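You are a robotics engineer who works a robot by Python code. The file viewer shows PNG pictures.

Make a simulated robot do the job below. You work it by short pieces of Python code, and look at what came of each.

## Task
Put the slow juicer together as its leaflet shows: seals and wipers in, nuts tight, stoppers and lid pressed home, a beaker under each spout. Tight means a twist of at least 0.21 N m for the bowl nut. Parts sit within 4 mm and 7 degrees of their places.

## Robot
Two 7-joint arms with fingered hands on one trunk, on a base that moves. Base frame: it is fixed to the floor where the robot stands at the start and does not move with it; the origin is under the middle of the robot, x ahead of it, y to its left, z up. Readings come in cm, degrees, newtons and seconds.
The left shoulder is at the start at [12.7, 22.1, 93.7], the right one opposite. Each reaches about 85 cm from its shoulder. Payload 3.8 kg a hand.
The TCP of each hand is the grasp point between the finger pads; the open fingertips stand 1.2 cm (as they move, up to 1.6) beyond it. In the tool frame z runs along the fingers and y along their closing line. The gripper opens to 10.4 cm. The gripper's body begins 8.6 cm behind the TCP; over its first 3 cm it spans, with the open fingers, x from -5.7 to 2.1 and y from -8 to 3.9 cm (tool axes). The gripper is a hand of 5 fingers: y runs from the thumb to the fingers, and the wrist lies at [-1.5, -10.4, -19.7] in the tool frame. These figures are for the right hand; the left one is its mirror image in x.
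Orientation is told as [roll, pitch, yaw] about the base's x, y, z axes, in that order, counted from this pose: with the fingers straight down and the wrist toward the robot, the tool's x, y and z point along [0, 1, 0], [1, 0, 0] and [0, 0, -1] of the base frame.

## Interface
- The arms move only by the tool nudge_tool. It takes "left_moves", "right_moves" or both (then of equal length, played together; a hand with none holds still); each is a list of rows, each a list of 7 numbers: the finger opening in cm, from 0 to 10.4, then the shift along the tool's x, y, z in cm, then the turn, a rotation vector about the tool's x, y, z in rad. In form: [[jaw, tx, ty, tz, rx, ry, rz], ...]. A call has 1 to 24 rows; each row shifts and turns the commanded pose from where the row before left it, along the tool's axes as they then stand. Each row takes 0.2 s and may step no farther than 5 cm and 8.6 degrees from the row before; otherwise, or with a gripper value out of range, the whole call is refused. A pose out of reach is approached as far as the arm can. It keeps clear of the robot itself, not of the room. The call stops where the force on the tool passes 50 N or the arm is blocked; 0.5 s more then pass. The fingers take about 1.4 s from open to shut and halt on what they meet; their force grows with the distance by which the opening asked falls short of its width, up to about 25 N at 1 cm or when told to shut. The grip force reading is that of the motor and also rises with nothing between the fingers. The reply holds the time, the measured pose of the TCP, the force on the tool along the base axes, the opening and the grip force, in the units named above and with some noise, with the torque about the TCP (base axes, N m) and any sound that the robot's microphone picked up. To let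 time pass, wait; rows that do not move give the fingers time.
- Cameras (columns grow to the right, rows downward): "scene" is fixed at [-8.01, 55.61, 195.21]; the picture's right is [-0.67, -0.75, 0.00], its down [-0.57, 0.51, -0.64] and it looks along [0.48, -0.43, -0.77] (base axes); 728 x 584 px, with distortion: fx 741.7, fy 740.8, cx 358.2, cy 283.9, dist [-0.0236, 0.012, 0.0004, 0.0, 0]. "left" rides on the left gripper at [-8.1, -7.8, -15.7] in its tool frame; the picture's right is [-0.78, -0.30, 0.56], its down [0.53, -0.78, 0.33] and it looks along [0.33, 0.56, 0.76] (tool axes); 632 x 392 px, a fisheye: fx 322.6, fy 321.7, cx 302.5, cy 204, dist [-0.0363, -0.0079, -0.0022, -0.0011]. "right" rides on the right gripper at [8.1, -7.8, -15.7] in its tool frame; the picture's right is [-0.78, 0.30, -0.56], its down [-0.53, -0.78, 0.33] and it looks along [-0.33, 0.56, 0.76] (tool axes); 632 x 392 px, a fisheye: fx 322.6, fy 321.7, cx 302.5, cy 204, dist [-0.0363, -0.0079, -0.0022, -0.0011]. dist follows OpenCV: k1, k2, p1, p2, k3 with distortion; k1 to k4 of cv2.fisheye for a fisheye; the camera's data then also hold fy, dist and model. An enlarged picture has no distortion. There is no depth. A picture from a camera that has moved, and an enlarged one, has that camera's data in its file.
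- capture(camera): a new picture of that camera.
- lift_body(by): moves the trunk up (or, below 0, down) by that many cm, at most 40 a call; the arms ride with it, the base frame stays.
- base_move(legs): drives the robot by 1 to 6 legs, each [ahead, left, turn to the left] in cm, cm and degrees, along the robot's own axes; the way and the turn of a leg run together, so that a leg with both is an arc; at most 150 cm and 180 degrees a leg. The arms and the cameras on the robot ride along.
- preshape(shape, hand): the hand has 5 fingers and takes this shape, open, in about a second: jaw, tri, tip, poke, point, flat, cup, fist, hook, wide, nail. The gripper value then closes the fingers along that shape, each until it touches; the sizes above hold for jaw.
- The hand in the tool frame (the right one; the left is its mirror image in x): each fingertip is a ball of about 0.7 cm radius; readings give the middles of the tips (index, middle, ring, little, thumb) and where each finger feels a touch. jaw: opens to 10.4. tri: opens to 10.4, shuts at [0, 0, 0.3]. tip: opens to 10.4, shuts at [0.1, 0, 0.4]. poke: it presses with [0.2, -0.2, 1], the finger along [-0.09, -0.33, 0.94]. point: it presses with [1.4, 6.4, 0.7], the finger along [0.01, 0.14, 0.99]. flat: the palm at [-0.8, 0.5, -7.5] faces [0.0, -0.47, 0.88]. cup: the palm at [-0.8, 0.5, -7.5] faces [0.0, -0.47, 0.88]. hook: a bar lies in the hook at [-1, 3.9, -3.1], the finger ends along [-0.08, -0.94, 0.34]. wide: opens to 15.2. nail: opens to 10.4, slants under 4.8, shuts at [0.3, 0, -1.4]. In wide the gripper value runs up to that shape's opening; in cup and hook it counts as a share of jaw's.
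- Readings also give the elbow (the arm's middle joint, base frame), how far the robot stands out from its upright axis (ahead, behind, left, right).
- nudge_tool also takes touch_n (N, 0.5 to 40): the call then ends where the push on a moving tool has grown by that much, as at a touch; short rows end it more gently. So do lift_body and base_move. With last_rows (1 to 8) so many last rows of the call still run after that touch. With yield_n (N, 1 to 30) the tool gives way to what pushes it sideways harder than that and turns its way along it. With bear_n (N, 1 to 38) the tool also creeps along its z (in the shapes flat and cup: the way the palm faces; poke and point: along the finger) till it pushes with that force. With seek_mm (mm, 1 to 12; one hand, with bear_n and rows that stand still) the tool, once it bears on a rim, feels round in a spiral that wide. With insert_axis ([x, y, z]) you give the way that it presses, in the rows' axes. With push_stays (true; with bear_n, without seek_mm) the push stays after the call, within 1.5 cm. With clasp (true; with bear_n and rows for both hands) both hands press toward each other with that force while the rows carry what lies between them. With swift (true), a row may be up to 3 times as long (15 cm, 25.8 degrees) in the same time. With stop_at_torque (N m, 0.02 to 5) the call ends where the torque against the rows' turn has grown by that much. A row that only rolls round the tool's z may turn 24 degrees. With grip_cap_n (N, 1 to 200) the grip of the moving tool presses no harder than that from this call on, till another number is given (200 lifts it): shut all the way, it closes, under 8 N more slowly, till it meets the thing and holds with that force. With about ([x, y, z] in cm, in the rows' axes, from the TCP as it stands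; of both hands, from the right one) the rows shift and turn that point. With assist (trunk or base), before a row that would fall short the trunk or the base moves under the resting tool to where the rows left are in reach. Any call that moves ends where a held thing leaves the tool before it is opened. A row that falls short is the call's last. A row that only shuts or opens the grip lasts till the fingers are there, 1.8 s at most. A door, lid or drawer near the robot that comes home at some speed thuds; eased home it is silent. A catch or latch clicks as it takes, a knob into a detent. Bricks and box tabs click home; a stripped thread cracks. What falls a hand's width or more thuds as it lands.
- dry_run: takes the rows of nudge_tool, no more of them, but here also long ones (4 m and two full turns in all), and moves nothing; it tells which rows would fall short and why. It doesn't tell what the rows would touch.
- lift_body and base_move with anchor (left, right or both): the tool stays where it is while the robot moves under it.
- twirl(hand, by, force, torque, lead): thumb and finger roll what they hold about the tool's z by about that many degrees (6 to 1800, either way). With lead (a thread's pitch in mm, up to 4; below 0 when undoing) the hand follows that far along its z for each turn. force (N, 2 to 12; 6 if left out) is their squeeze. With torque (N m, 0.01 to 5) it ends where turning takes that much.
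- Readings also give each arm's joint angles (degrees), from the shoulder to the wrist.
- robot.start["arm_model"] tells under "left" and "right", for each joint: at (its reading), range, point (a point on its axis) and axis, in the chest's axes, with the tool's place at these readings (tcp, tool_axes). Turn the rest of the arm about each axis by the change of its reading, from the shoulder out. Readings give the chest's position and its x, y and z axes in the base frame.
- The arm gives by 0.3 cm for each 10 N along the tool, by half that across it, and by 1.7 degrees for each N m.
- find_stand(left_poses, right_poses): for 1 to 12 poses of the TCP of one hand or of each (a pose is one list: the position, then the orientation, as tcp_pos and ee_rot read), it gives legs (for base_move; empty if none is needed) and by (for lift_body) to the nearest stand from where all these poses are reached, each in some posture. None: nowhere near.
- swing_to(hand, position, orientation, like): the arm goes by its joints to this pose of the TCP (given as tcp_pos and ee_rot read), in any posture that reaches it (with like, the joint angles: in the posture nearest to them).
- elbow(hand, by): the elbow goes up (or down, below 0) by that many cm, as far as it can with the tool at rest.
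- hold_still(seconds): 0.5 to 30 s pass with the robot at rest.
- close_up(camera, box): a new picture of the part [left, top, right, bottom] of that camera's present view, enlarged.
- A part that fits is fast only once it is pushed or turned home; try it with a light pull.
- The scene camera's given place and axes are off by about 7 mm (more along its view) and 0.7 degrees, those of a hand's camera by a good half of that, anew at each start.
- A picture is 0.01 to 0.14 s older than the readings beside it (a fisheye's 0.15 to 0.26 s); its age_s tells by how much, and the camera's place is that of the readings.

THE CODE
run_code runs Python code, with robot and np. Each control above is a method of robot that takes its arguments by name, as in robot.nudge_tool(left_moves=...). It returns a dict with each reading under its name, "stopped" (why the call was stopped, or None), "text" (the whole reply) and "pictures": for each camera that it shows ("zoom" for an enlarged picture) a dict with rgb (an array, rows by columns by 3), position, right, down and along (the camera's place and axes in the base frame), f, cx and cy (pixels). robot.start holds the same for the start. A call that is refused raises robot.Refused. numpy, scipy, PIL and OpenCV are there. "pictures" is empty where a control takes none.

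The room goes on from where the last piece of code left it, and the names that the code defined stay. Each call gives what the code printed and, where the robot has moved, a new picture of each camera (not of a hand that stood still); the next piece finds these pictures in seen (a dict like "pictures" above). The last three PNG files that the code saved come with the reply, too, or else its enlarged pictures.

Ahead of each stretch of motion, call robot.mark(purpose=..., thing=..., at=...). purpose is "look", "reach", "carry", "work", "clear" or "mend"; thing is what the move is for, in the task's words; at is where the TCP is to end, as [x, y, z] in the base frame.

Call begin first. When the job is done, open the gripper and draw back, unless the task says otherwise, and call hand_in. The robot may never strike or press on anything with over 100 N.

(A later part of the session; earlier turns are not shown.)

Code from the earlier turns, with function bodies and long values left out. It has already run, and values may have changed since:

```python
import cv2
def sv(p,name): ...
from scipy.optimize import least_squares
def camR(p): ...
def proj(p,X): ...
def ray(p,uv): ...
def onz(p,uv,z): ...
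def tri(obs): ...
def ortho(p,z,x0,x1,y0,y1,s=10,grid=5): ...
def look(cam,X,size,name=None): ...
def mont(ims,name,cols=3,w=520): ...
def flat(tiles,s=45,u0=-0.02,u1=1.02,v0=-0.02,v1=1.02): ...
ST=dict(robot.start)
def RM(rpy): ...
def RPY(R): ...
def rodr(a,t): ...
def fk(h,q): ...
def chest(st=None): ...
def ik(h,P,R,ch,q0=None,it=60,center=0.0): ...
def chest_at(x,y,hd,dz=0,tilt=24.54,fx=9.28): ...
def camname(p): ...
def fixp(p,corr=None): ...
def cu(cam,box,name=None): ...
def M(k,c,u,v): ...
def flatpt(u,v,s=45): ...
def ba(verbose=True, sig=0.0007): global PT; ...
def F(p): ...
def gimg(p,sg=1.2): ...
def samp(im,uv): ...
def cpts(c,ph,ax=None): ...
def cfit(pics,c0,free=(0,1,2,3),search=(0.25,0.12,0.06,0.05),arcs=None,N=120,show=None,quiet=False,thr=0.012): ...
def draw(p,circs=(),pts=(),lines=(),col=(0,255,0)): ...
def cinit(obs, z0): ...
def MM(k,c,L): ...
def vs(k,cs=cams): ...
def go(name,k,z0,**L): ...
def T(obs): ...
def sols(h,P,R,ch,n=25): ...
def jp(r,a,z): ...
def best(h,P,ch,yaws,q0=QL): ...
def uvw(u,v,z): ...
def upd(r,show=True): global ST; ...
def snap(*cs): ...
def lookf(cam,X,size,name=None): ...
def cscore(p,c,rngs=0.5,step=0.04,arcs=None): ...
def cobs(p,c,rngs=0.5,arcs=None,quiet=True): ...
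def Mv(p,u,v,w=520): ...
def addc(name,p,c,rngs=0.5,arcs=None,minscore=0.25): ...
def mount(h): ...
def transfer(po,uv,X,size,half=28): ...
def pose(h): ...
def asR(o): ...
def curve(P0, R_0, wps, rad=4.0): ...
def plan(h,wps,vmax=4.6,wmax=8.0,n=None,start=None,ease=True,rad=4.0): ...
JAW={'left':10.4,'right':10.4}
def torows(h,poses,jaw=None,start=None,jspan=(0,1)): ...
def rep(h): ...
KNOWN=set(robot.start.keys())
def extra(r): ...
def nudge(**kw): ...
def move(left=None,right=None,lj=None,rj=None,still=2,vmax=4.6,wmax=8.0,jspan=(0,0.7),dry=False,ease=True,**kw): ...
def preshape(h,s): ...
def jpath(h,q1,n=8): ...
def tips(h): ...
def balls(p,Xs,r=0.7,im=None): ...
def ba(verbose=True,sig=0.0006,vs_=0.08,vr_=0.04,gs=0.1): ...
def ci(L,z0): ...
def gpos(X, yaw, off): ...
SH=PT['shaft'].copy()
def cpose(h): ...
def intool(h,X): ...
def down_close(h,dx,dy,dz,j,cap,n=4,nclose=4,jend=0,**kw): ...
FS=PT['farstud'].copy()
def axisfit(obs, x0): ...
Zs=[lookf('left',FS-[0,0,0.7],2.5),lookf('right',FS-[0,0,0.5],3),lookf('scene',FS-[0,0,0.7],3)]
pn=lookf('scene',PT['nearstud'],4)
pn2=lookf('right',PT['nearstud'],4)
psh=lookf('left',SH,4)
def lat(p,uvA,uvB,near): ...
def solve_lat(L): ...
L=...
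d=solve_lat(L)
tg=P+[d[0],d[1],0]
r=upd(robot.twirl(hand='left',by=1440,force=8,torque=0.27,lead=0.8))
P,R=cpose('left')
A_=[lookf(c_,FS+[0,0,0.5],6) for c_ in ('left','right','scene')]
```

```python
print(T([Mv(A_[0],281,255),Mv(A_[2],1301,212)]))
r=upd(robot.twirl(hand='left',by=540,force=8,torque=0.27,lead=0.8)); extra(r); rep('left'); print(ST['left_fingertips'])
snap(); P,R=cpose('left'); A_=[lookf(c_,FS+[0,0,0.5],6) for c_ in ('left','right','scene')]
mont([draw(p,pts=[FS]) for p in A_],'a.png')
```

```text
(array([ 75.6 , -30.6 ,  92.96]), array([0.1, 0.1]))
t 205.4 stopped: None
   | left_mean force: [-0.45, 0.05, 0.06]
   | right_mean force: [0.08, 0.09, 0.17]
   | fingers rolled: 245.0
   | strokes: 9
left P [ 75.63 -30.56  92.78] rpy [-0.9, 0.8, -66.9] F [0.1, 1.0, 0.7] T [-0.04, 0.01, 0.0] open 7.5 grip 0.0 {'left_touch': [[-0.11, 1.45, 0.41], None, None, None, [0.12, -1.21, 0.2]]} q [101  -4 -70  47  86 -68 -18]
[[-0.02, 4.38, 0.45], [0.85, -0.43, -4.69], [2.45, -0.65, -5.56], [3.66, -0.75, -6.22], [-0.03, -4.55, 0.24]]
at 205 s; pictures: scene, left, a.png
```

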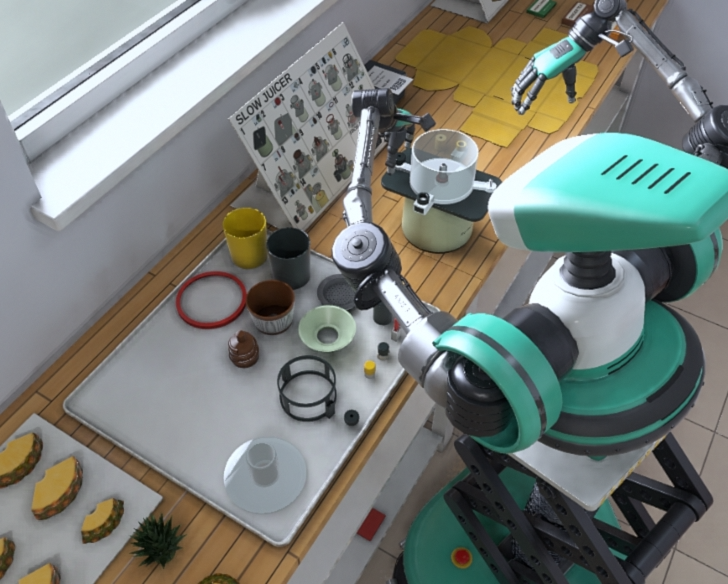

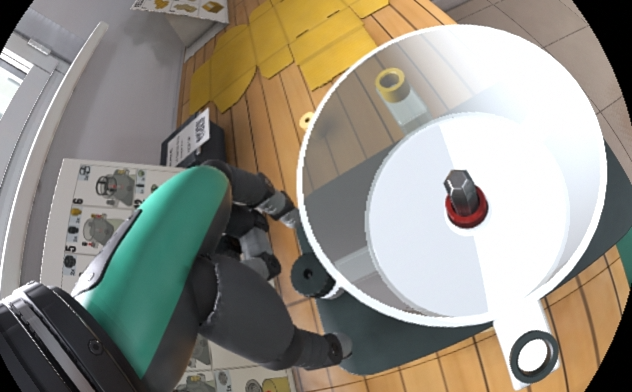

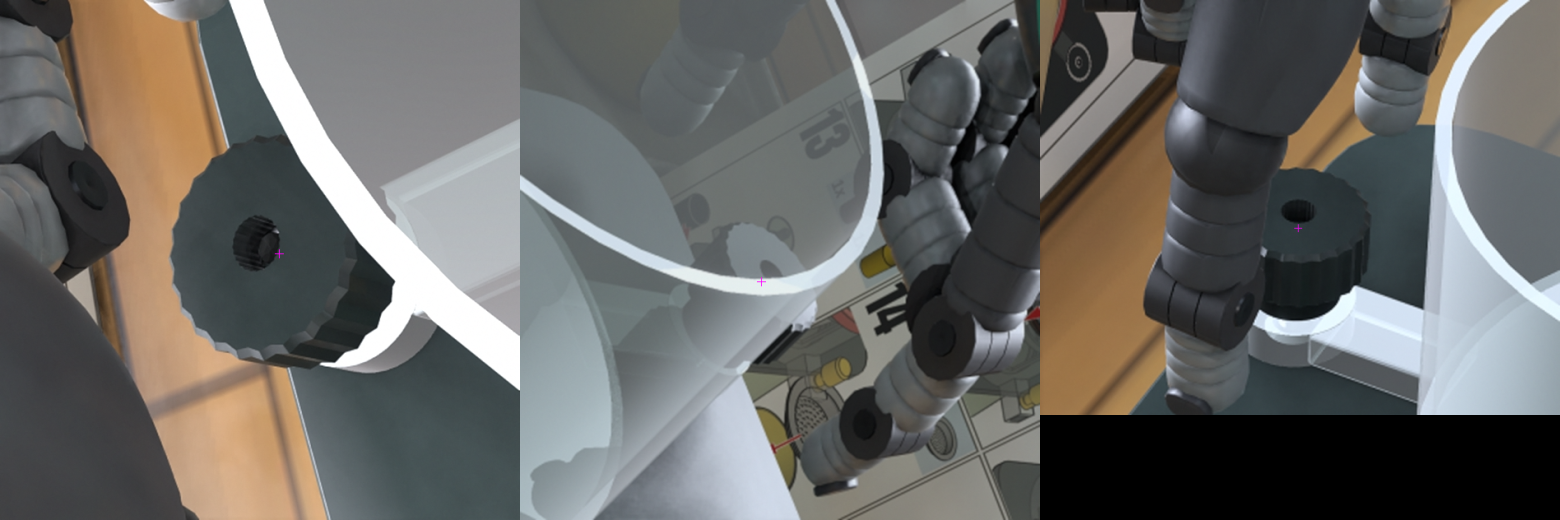

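```python
print(r['text']); print([k for k in r if k not in KNOWN]); print(r['stopped'])
```

```text
t: 205.4
left_tcp_pos: [75.63, -30.56, 92.78]
left_ee_rot: [-0.9, 0.8, -66.9]
left_wrist_force: [0.1, 1.0, 0.7]
left_mean force: [-0.45, 0.05, 0.06]
left_ft_torque: [-0.04, 0.01, 0.0]
left_opening: 7.5
left_finger_force: 0.0
left_shape: tip
left_fingertips: [[-0.02, 4.38, 0.45], [0.85, -0.43, -4.69], [2.45, -0.65, -5.56], [3.66, -0.75, -6.22], [-0.03, -4.55, 0.24]]
left_joint angles: [101.0, -4.4, -69.8, 46.8, 85.8, -68.5, -18.4]
left_elbow: [50.1, 2.0, 106.3]
right_tcp_pos: [61.93, -59.99, 98.98]
right_ee_rot: [-0.1, 0.1, 64.7]
right_wrist_force: [-1.1, 0.3, 0.1]
right_mean force: [0.08, 0.09, 0.17]
right_ft_torque: [-0.03, 0.01, -0.01]
right_opening: 10.37
right_finger_force: 0.1
right_shape: jaw
right_fingertips: [[0.61, 5.77, 0.3], [-1.16, 5.86, 0.42], [-2.84, 5.86, -0.03], [-4.28, 5.66, -1.83], [0.04, -5.94, 0.2]]
right_joint angles: [96.2, 80.9, -60.6, 79.5, 118.3, -94.3, -59.8]
right_elbow: [28.14, -65.91, 106.79]
trunk travel left (down, up): [-15.6, 30.1]
robot x, y, heading: [13.41, -15.24, 0.1]
stands out: [69.2, 39.0, 35.3, 60.0]
chest position: [17.16, -15.09, 107.58]
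chest axes: [[0.9711, -0.0013, -0.2386], [0.0014, 1.0, 0.0002], [0.2386, -0.0005, 0.9711]]
fingers rolled: 245.0
strokes: 9
['left_mean force', 'right_mean force', 'fingers rolled', 'strokes']
None
at 205 s; pictures: none, as the robot has not moved
```

```python
JAW['left']=7.5
X=onz(F(A_[0]),Mv(A_[0],256,242)[1],92.87); it=intool('left',X); print(X,it)
P,R=pose('left'); Rn=RM([0,0,-60]); tg=P+R@it-Rn@np.array([0.12,0.2,-0.42]); print(tg)
ps=plan('left',[(tg,-60)],n=3,ease=False); rows=torows('left',ps,3.6)+[[3.6,0,0,0,0,0,0]]+[[0,0,0,0,0,0,0]]*4
r=nudge(left_moves=rows,grip_cap_n=25); print(ST['left_fingertips'])
snap('scene'); K0=lookf('scene',FS+[0,0,0.3],3)
r=nudge(left_moves=[[0,0,0,0,0,0,np.radians(1.5)]]*14+[[0,0,0,0,0,0,0]]*2,stop_at_torque=0.26); print(ST['left_fingertips'])
snap('scene'); K1=lookf('scene',FS+[0,0,0.3],3); mont([K0,K1],'a.png',cols=2,w=728)
```

```text
[ 75.92 -30.78  92.87] [ 0.17  0.23 -0.04]
[ 75.67 -30.59  92.39]
t 208.0 stopped: None
   | left_mean force: [0.21, -0.43, -0.05]
   | left_touch: [[0.03, 1.39, 0.31], -, -, -, [0.01, -1.22, 0.16]]
   | right_mean force: [-0.01, -0.13, 0.18]
   | left joints allow a turn about the tool's z of: [20.0, -80.0]
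left P [ 75.64 -30.64  92.43] rpy [-0.1, -0.2, -60.2] F [-0.2, -0.1, -0.4] T [-0.03, -0.03, -0.01] open 2.28 grip 25.2 {'left_touch': [[0.03, 1.39, 0.31], None, None, None, [0.01, -1.22, 0.16]]} q [101  -1 -74  53  83 -64  -7]
[[0.0, 1.82, 0.42], [0.91, -0.29, -5.57], [2.54, -0.74, -6.26], [3.57, -0.67, -6.85], [-0.14, -1.66, 0.22]]
t 212.2 stopped: None
   | left_mean force: [-3.12, 0.02, -0.1]
   | left_touch: [[-0.17, 1.33, 0.3], -, -, -, [-0.15, -1.28, 0.22]]
   | right_mean force: [-0.06, 0.32, -0.15]
   | left joints allow a turn about the tool's z of: [0.0, -100.0]
left P [ 75.53 -30.8   92.45] rpy [-0.1, -0.2, -80.6] F [-3.7, -0.6, -0.6] T [-0.01, -0.04, 0.15] open 2.22 grip 24.4 {'left_touch': [[-0.17, 1.33, 0.3], None, None, None, [-0.15, -1.28, 0.22]]} q [106  -8 -82  35 109 -67 -41]
[[-0.07, 1.62, 0.39], [0.92, -0.31, -5.83], [2.48, -0.39, -6.53], [3.65, -0.57, -7.09], [-0.26, -1.79, 0.2]]
at 212 s; pictures: scene, left, a.png
```

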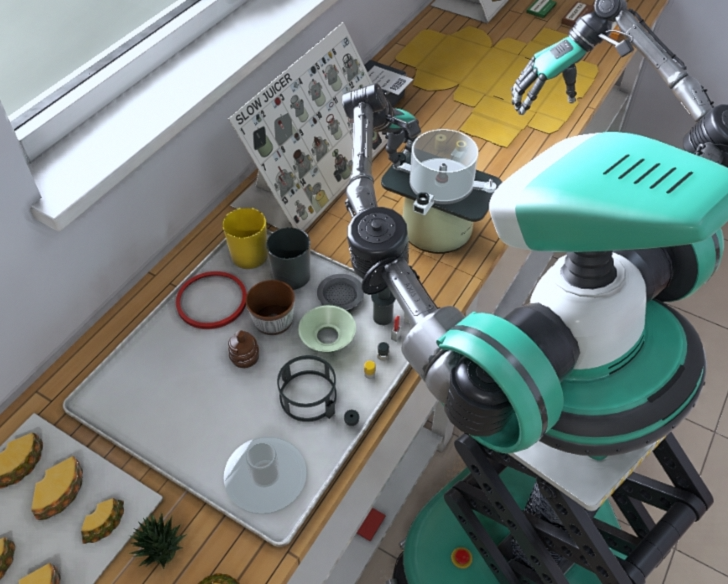

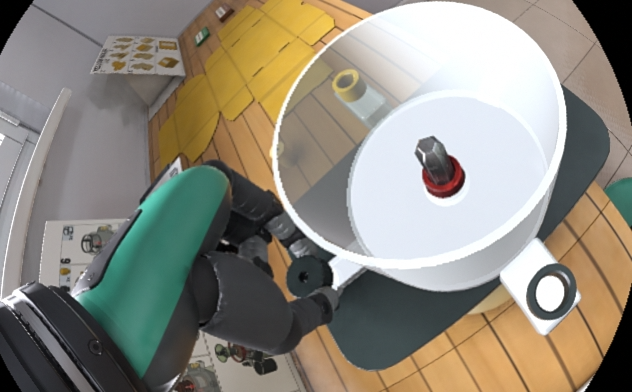

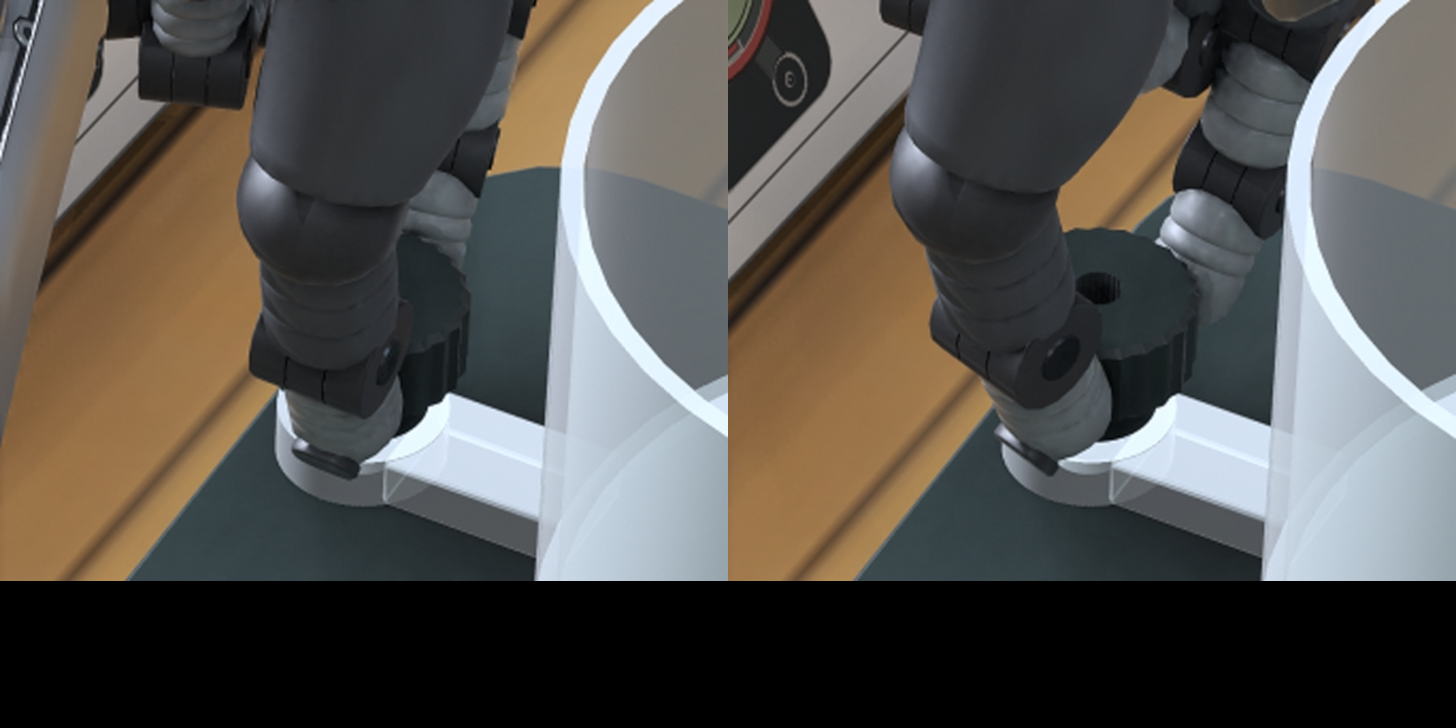

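```python
def stroke(h,back,fwd,tq,step=2.0,j=3.5,shift=(0,0,0)):
    nb=int(np.ceil(abs(back)/12)); sh=np.array(shift)/nb
    rows=[[j,0,0,0,0,0,0]]+[[j,0,0,0,0,0,-np.radians(back/nb)] for i in range(nb)]+[[j,*map(float,shift),0,0,0]]+[[0,0,0,0,0,0,0]]*3
    r=nudge(**{h+'_moves':rows},grip_cap_n=25)
    n=int(round(fwd/step))
    r=nudge(**{h+'_moves':[[0,0,0,0,0,0,np.radians(fwd/n)]]*n+[[0,0,0,0,0,0,0]]*2},stop_at_torque=tq); print(ST[h+'_fingertips']); return r
r=stroke('left',34,34,0.25)
snap('scene'); K2=lookf('scene',FS+[0,0,0.3],3); mont([K1,K2],'a.png',cols=2,w=600)
```

```text
t 216.5 stopped: None
   | left_mean force: [-0.25, -0.89, 0.06]
   | left_touch: [[0.09, 1.46, 0.48], -, -, -, [0.08, -1.38, 0.31]]
   | right_mean force: [-0.09, 0.16, 0.08]
   | left joints allow a turn about the tool's z of: [40.0, -70.0]
left P [ 75.75 -30.75  92.37] rpy [-0.2, -0.6, -47.1] F [-0.7, -3.2, 0.0] T [-0.03, 0.01, -0.03] open 2.08 grip 20.1 {'left_touch': [[0.09, 1.46, 0.48], None, None, None, [0.08, -1.38, 0.31]]} q [112   1 -95  60  92 -54  14]
t 221.8 stopped: stopped in row 15 (left hand): the torque grew by the amount asked; the commanded pose is now the measured one
   | left_touch: [[-0.01, 1.29, 0.41], -, -, -, [-0.06, -1.41, 0.36]]
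   | left joints allow a turn about the tool's z of: [10.0, -100.0]
   | stopped in row 15 (left hand): the torque grew by the amount asked; the commanded pose is now the measured one
left P [ 75.73 -30.71  92.35] rpy [-0.3, -0.4, -74.3] F [-0.2, -1.7, -0.4] T [-0.03, -0.05, 0.22] open 1.97 grip 24.8 {'left_touch': [[-0.01, 1.29, 0.41], None, None, None, [-0.06, -1.41, 0.36]]} q [105  -5 -82  41 104 -64 -31]
[[-0.06, 1.7, 0.4], [0.84, -0.25, -5.95], [2.64, -0.46, -6.57], [3.73, -0.63, -7.07], [-0.01, -1.76, 0.34]]
at 222 s; pictures: scene, left, a.png
```

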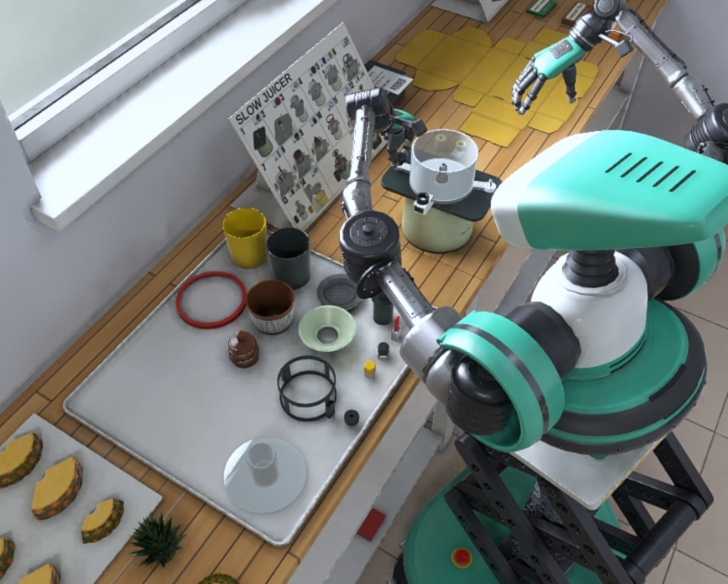

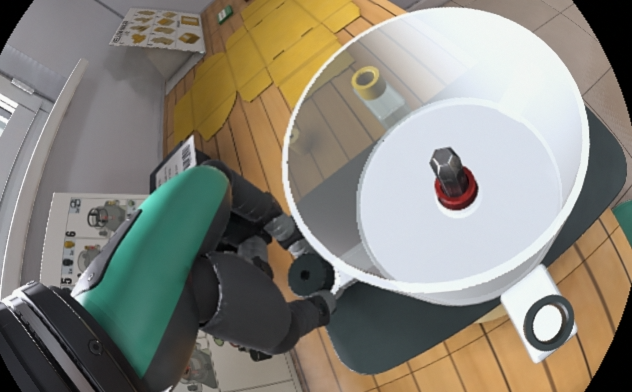

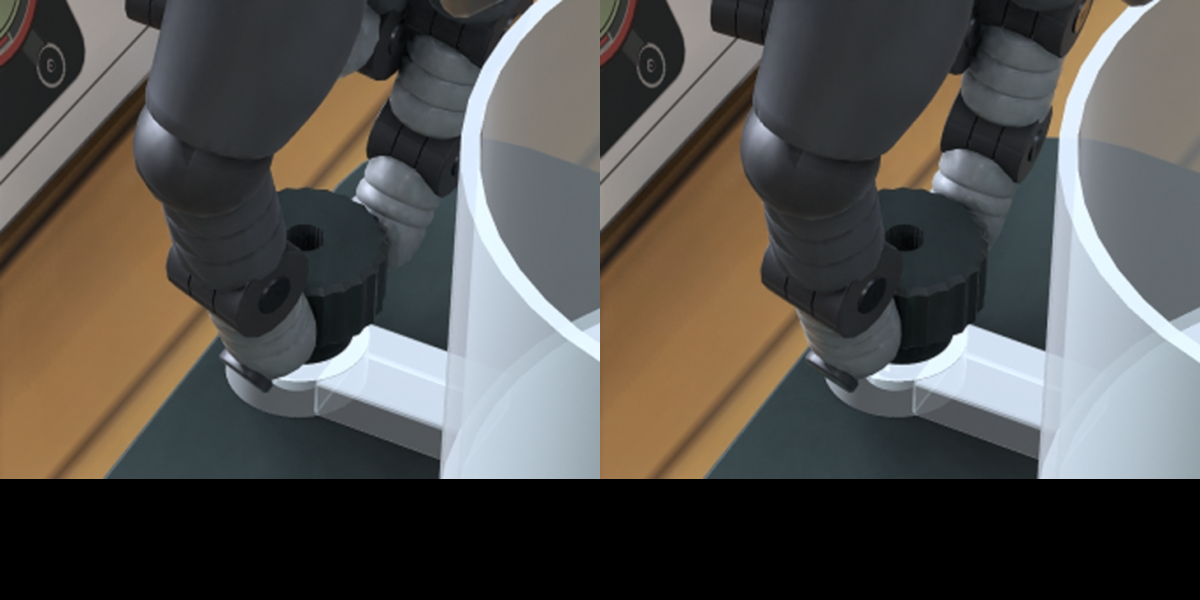

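```python
r=nudge(left_moves=[[0,0,0,0,0,0,np.radians(2)]]*6+[[0,0,0,0,0,0,0]],stop_at_torque=0.12)
tq=[]
for i in range(3):
    r=upd(robot.hold_still(seconds=0.5),False); tq.append(r['left_ft_torque'])
print(np.array(tq), ST['left_fingertips'])
snap('scene'); K3=lookf('scene',FS+[0,0,0.3],3); mont([K2,K3],'a.png',cols=2,w=600)
```

```text
t 224.1 stopped: None
   | left_touch: [[0.0, 1.31, 0.4], -, -, -, [0.1, -1.38, 0.27]]
   | left joints allow a turn about the tool's z of: [0.0, -110.0]
left P [ 75.81 -30.7   92.38] rpy [-0.4, -0.5, -86.3] F [-1.5, -0.8, 0.8] T [0.0, -0.03, 0.25] open 1.97 grip 24.8 {'left_touch': [[0.0, 1.31, 0.4], None, None, None, [0.1, -1.38, 0.27]]} q [106 -16 -77  19 109 -74 -54]
[[-0.05  0.02  0.2 ]
 [ 0.03  0.01  0.21]
 [-0.04  0.02  0.19]] [[-0.06, 1.7, 0.4], [0.84, -0.25, -5.95], [2.64, -0.46, -6.57], [3.73, -0.63, -7.07], [0.12, -1.91, 0.19]]
at 226 s; pictures: scene, left, a.png
```

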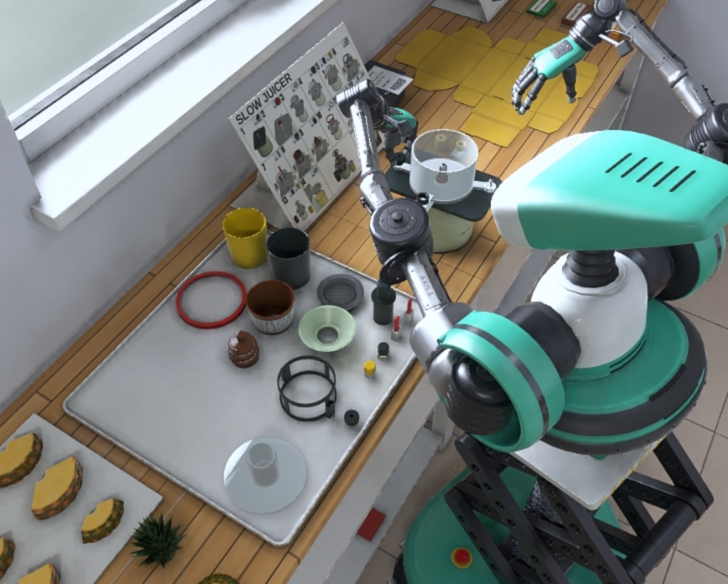

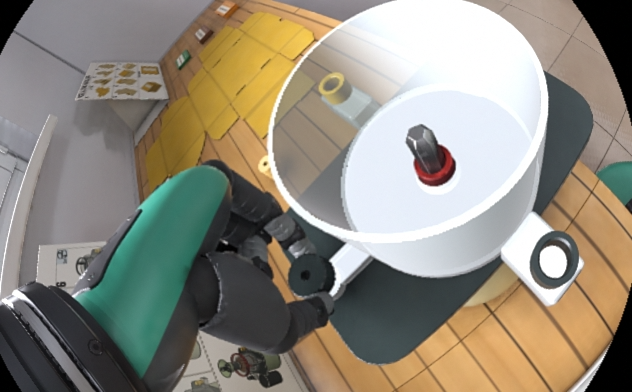

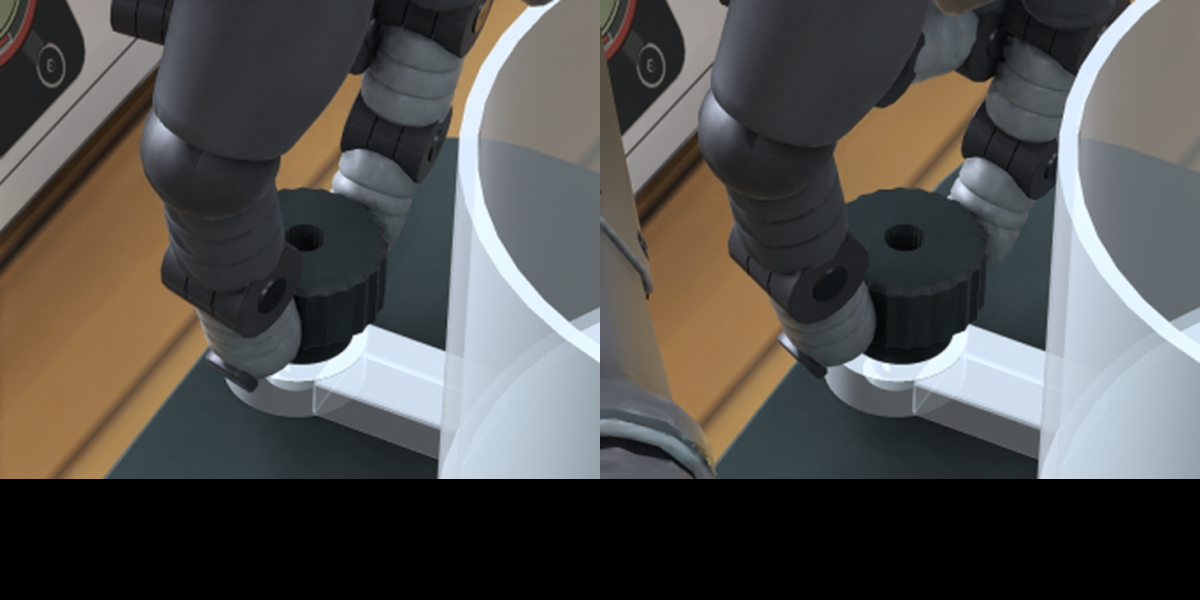

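```python
def polar(p,c,r0=1.0,r1=1.6,a0=0,a1=360,s=3):
    an=np.radians(np.arange(a0,a1,1/s)); rs=np.linspace(r1,r0,60); A,Rr=np.meshgrid(an,rs)
    X=np.stack([c[0]+Rr*np.cos(A),c[1]+Rr*np.sin(A),np.full(A.shape,c[2])],-1).reshape(-1,3)
    uv=proj(F(p),X).reshape(A.shape+(2,)).astype(np.float32); return cv2.remap(p['rgb'],uv[...,0],uv[...,1],cv2.INTER_CUBIC)
cn=cobs(K3,[75.84,-30.7,92.87,0.33],0.3)[0]; print(cn)
ims=[polar(k,cn,a0=-120,a1=240,s=4) for k in (K0,K1,K2,K3)]
im=np.vstack(ims).astype(float); sv(np.clip((im/255)**0.5*330,0,255).astype(np.uint8).repeat(2,0),'a.png')
```

```text
[ 75.86 -30.69  92.87   0.33]
at 226 s; pictures: a.png
```

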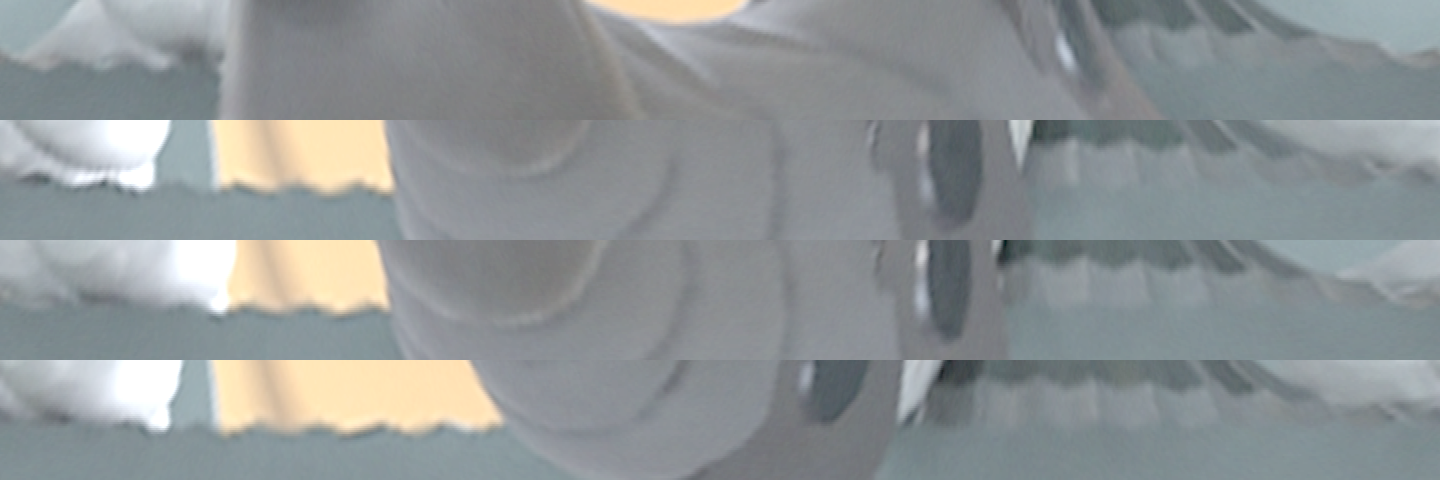

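```python
r=stroke('left',24,22,0.32)
r=upd(robot.hold_still(seconds=0.5),False); print(r['left_ft_torque'])
snap('scene'); K4=lookf('scene',FS+[0,0,0.3],3)
im=np.vstack([polar(k,cn,a0=-120,a1=240,s=4) for k in (K3,K4)]).astype(float); sv(np.clip((im/255)**0.5*330,0,255).astype(np.uint8).repeat(2,0),'a.png')
```

```text
t 229.1 stopped: None
   | left_mean force: [-0.19, -0.74, 0.12]
   | left_touch: [[0.06, 1.38, 0.36], -, -, -, [0.09, -1.42, 0.21]]
   | right_mean force: [-0.14, 0.17, 0.06]
   | left joints allow a turn about the tool's z of: [20.0, -90.0]
left P [ 75.6  -30.85  92.43] rpy [-0.2, -0.7, -63.0] F [-1.8, -2.9, 0.4] T [-0.02, -0.01, -0.04] open 2.01 grip 24.8 {'left_touch': [[0.06, 1.38, 0.36], None, None, None, [0.09, -1.42, 0.21]]} q [108  -1 -87  52  99 -58 -12]
t 232.8 stopped: None
   | left_mean force: [-4.43, 0.08, -0.02]
   | left_touch: [[-0.09, 1.23, 0.41], -, -, -, [-0.28, -1.46, 0.18]]
   | right_mean force: [-0.37, -0.07, -0.09]
   | left joints allow a turn about the tool's z of: [0.0, -110.0]
left P [ 75.67 -30.77  92.5 ] rpy [-0.2, -0.9, -84.7] F [-5.2, 0.8, 0.6] T [-0.02, -0.03, 0.2] open 1.97 grip 24.8 {'left_touch': [[-0.09, 1.23, 0.41], None, None, None, [-0.28, -1.46, 0.18]]} q [105 -12 -77  27 108 -71 -49]
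[[-0.13, 1.63, 0.39], [0.79, -0.19, -5.91], [2.48, -0.51, -6.56], [3.69, -0.55, -7.04], [-0.46, -1.71, 0.24]]
[-0.05, 0.02, 0.19]
at 233 s; pictures: scene, a.png
```

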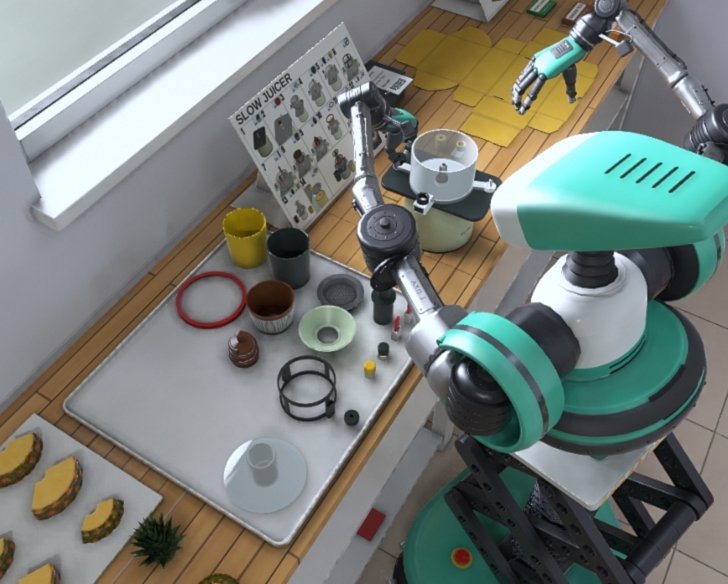

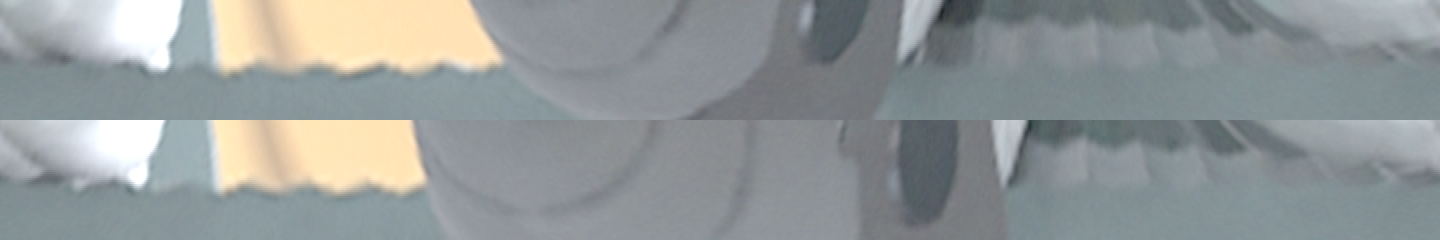

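```python
def stroke(h,back,fwd,tq,step=3.0,j=3.5,shift=(0,0,0)):
    nb=int(np.ceil(abs(back)/13))
    rows=[[j,0,0,0,0,0,0]]+[[j,*[float(s/nb) for s in shift],0,0,-np.radians(back/nb)] for i in range(nb)]+[[0,0,0,0,0,0,0]]*3
    r=nudge(**{h+'_moves':rows},grip_cap_n=25)
    n=int(round(fwd/step))
    r=nudge(**{h+'_moves':[[0,0,0,0,0,0,np.radians(fwd/n)]]*n},stop_at_torque=tq); print(ST[h+'_fingertips']); return r
r=stroke('left',38,36,0.29)
snap('scene'); K5=lookf('scene',FS+[0,0,0.3],3)
im=np.vstack([polar(k,cn,a0=-120,a1=240,s=4) for k in (K4,K5)]).astype(float); sv(np.clip((im/255)**0.5*330,0,255).astype(np.uint8).repeat(2,0),'a.png')
```

```text
t 237.3 stopped: None
   | left_mean force: [0.08, -2.11, 0.26]
   | left_touch: [[0.0, 1.33, 0.41], -, -, -, [0.09, -1.29, 0.22]]
   | right_mean force: [-0.06, 0.09, 0.38]
   | left joints allow a turn about the tool's z of: [40.0, -70.0]
left P [ 75.68 -30.82  92.53] rpy [-0.4, -0.3, -47.1] F [0.0, -3.4, -0.1] T [-0.04, -0.04, -0.02] open 1.97 grip 25.5 {'left_touch': [[0.0, 1.33, 0.41], None, None, None, [0.09, -1.29, 0.22]]} q [111   1 -94  59  91 -54  14]
t 242.5 stopped: None
   | left_touch: [[-0.15, 0.83, 0.29], -, -, -, [0.25, -1.31, 0.21]]
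   | left joints allow a turn about the tool's z of: [0.0, -110.0]
left P [ 75.07 -30.97  92.5 ] rpy [-0.6, -0.7, -82.8] F [-15.4, 0.1, -0.7] T [-0.01, 0.05, 0.13] open 1.63 grip 24.5 {'left_touch': [[-0.15, 0.83, 0.29], None, None, None, [0.25, -1.31, 0.21]]} q [104 -10 -78  32 106 -70 -45]
[[-0.4, 1.05, 0.37], [0.83, -0.26, -5.81], [2.51, -0.34, -6.49], [3.66, -0.68, -7.1], [0.07, -1.72, 0.23]]
at 242 s; pictures: scene, left, a.png
```

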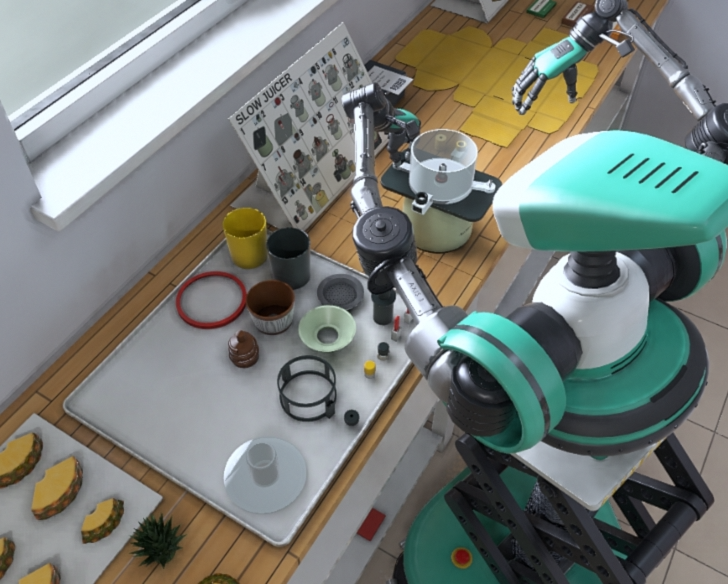

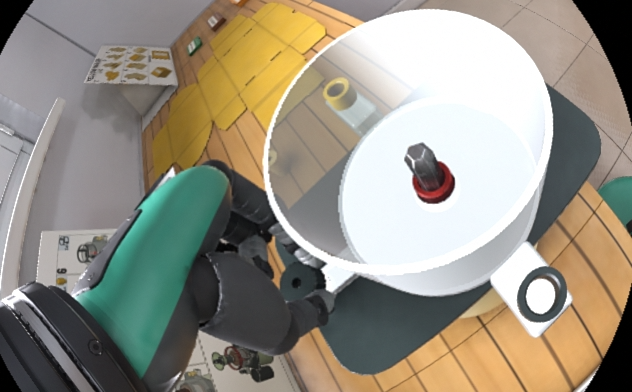

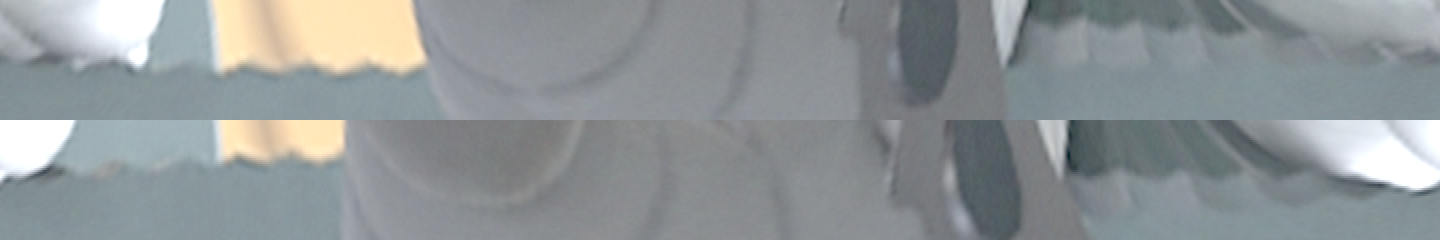

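```python
robot.mark(purpose='mend',thing='bowl nut',at=[75.6,-30.8,92.5])
r=nudge(left_moves=[[3.8,0,0,0,0,0,0]]*3)
snap(); K6=lookf('scene',FS+[0,0,0.3],3); cn2=cobs(K6,cn,0.5)[0]; print(cn,cn2)
im=np.vstack([polar(k,c_,a0=-120,a1=240,s=4) for k,c_ in ((K3,cn),(K4,cn),(K6,cn2))]).astype(float); sv(np.clip((im/255)**0.5*330,0,255).astype(np.uint8).repeat(2,0),'a.png')
pn=lookf('scene',PT['nearstud'],4); pn2=lookf('right',PT['nearstud'],4); psh=lookf('scene',SH,4)
mont([draw(p,pts=[FS,PT['nearstud'],SH]) for p in [K6,pn,pn2,psh]],'b.png',cols=4,w=420)
```

```text
t 245.0 stopped: None
   | left_mean force: [-3.84, 2.14, 0.17]
   | right_mean force: [-0.07, -0.09, -0.08]
   | left joints allow a turn about the tool's z of: [0.0, -110.0]
left P [ 75.28 -31.08  92.26] rpy [-0.6, -0.7, -82.8] F [-0.4, -0.5, 0.0] T [-0.01, 0.01, 0.02] open 3.86 grip 0.0 {} q [104 -10 -78  32 106 -70 -44]
[ 75.86 -30.69  92.87   0.33] [ 76.45 -31.21  92.87   0.33]
at 245 s; pictures: scene, left, a.png, b.png
```

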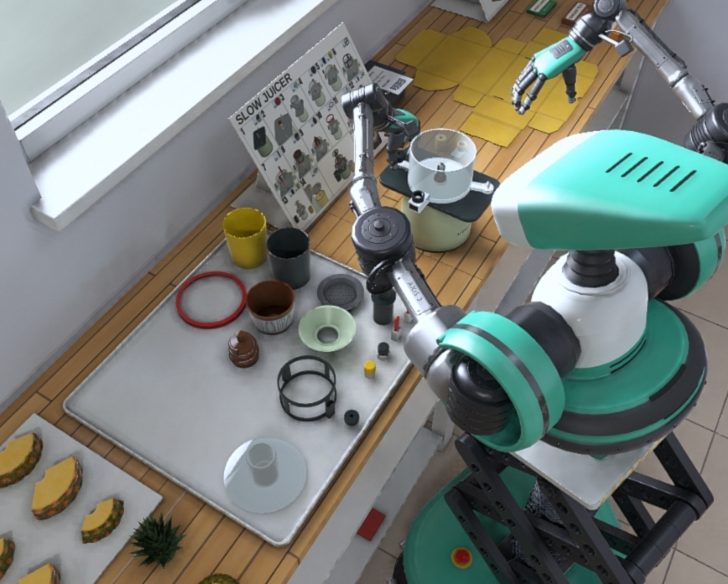

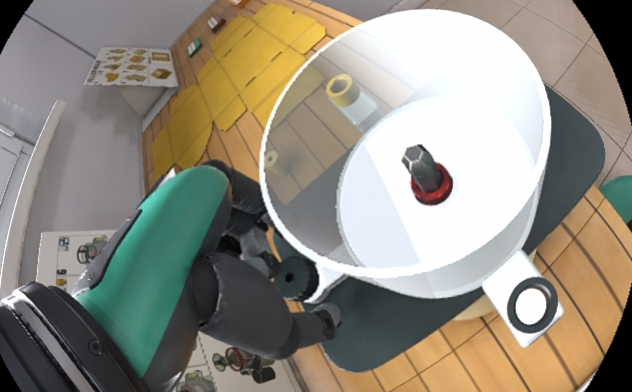

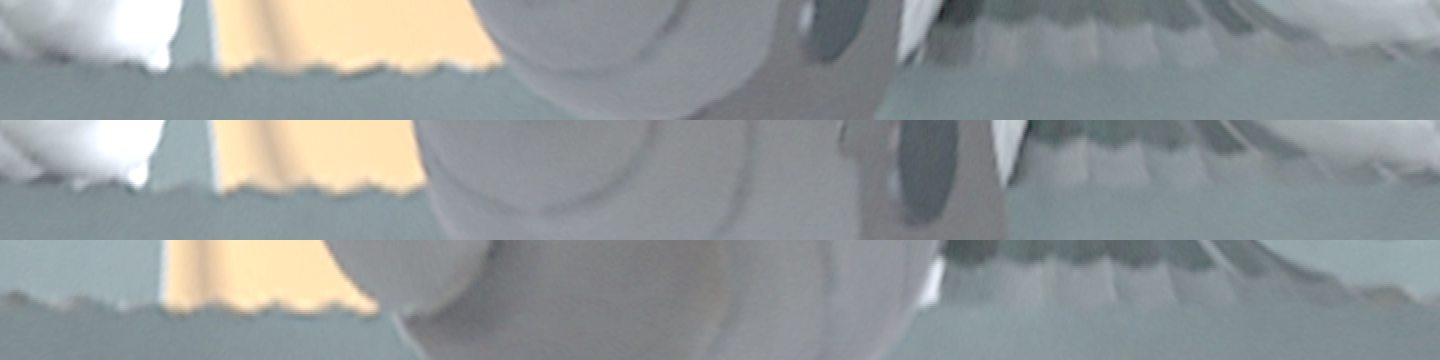

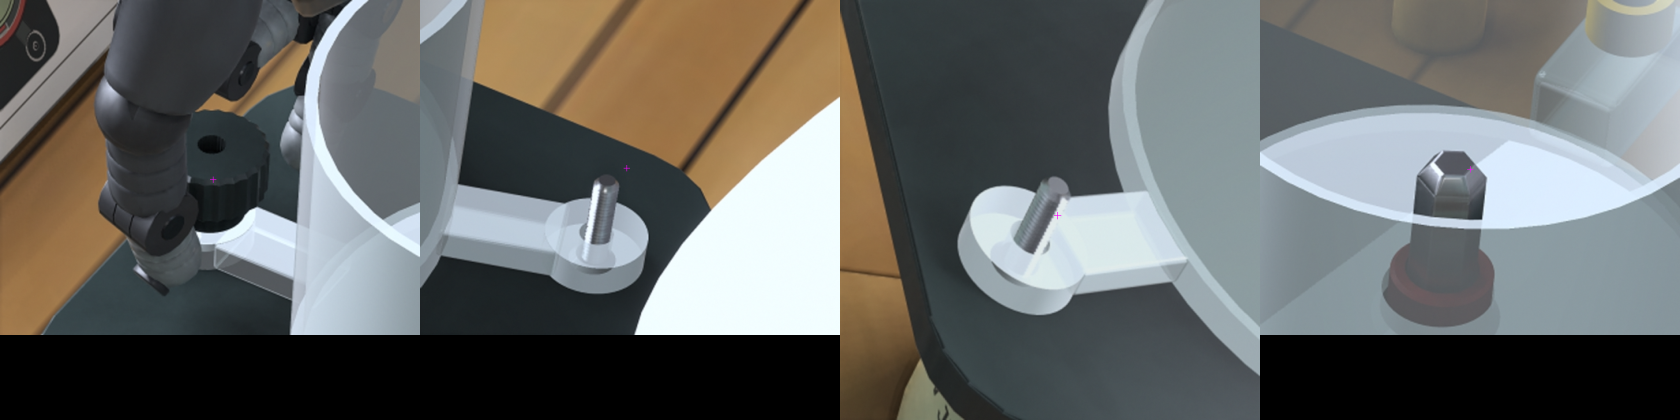

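```python
print('near',T([Mv(pn,606,181,420),Mv(pn2,1058,186,420)]))
pL=lookf('left',cn2[:3],4); cL=cobs(pL,cn2,0.6)[0]; print(cL,intool('left',cL)); it=intool('left',cL)
P,R=pose('left'); Rn=RM([0,0,-60]); tg=P+R@it-Rn@np.array([0.1,0.25,-0.45]); print(tg)
robot.mark(purpose='work',thing='bowl nut',at=list(tg))
r=move(left=[(tg,-60)],lj=6,still=0,wmax=7)
preshape('left','tri')
r=nudge(left_moves=[[3.8,0,0,0,0,0,0]]*3); print(ST['left_fingertips'])
snap('left'); pL=lookf('left',cn2[:3],6); cL=cobs(pL,cL,0.4)[0]; print(cL,intool('left',cL)); sv(draw(pL,[cL]),'a.png')
```

```text
near (array([ 58.37, -39.14,  92.41]), array([0.01, 0.01]))
[ 76.41 -31.1   92.87   0.33] [ 1.17  0.3  -0.61]
[ 76.27 -31.05  92.41]
t 246.4 stopped: None
   | left joints allow a turn about the tool's z of: [20.0, -80.0]
left P [ 76.73 -30.71  92.67] rpy [0.6, 0.1, -60.0] F [0.2, 0.1, -0.3] T [0.02, -0.01, 0.02] open 5.82 grip 0.0 {} q [108  -3 -88  48  98 -58 -10]
t 247.3 stopped: None
9.52 [[-0.91, 5.73, 0.29], [0.98, 5.18, 0.38], [2.47, -0.66, -5.59], [3.63, -0.74, -6.19], [0.06, -5.8, 0.24]]
t 249.2 stopped: None
   | left_mean force: [0.02, -0.15, -0.01]
   | right_mean force: [-0.13, -0.1, 0.11]
   | left joints allow a turn about the tool's z of: [20.0, -80.0]
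left P [ 76.74 -30.69  92.66] rpy [0.6, 0.1, -60.1] F [0.0, 0.7, 0.1] T [0.04, 0.04, -0.02] open 3.61 grip 0.0 {} q [108  -3 -88  48  98 -58 -10]
[[-0.9, 2.62, 0.28], [0.87, 2.67, 0.39], [2.57, -0.68, -5.57], [3.72, -0.73, -6.07], [-0.02, -2.72, 0.27]]
[ 76.47 -31.25  92.87   0.33] [-0.45  0.42 -0.19]
at 249 s; pictures: scene, left, a.png
```

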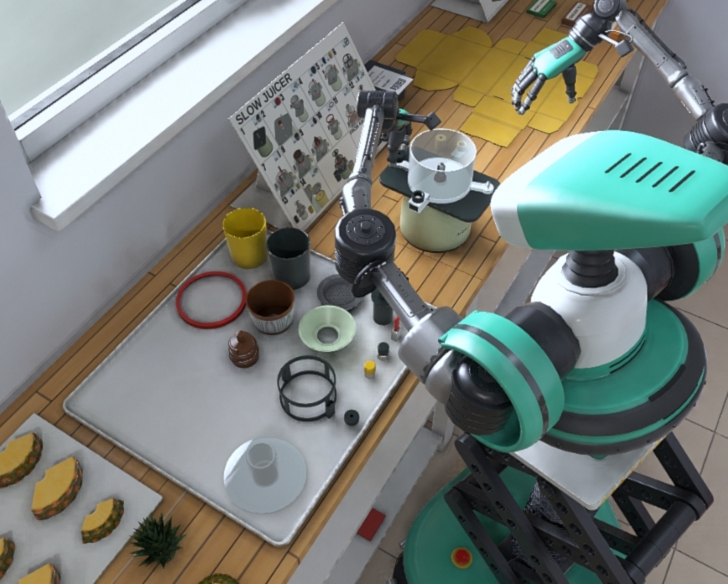

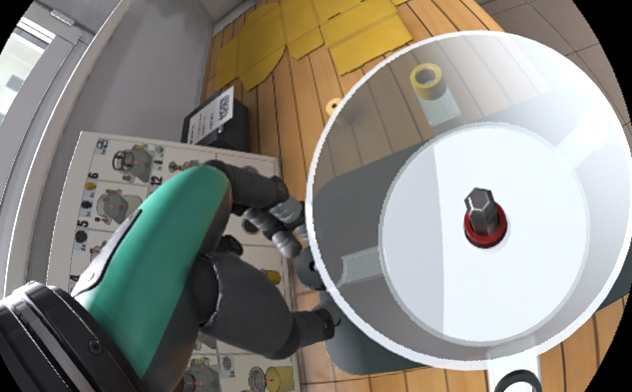

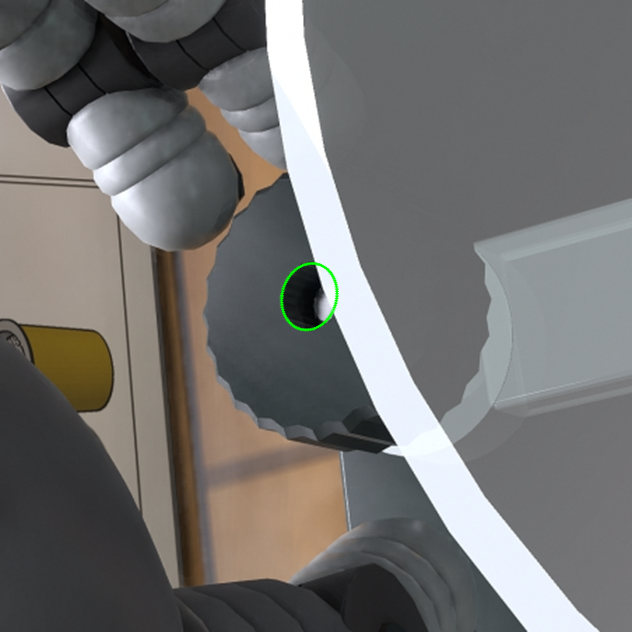

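```python
r=nudge(left_moves=[[3.8,-0.3,0.08,0.15,0,0,0],[3.6,-0.25,0.07,0.12,0,0,0],[3.4,0,0,0,0,0,0],[0,0,0,0,0,0,0],[0,0,0,0,0,0,0],[0,0,0,0,0,0,0],[0,0,0,0,0,0,0]],grip_cap_n=200); print(ST['left_fingertips'])
snap(); K7=lookf('scene',cn2[:3],3); pL=lookf('left',cn2[:3],6); mont([K7,pL],'a.png',cols=2,w=600)
```

```text
t 251.9 stopped: None
   | left_mean force: [-0.31, -0.19, 0.22]
   | left_touch: [[-0.73, 1.29, 0.45], [0.74, 1.4, 0.42], -, -, [0.04, -1.23, 0.32]]
   | right_mean force: [-0.05, -0.1, 0.03]
   | left joints allow a turn about the tool's z of: [20.0, -80.0]
left P [ 76.34 -31.01  92.26] rpy [0.6, 0.1, -60.1] F [-0.7, 0.1, 0.3] T [-0.06, -0.02, -0.02] open 1.79 grip 24.8 {'left_touch': [[-0.73, 1.29, 0.45], [0.74, 1.4, 0.42], None, None, [0.04, -1.23, 0.32]]} q [108  -3 -88  50  97 -58  -9]
[[-0.98, 1.63, 0.42], [0.9, 1.85, 0.46], [2.55, -0.62, -6.41], [3.54, -0.5, -6.9], [0.06, -1.5, 0.26]]
at 252 s; pictures: scene, left, a.png
```

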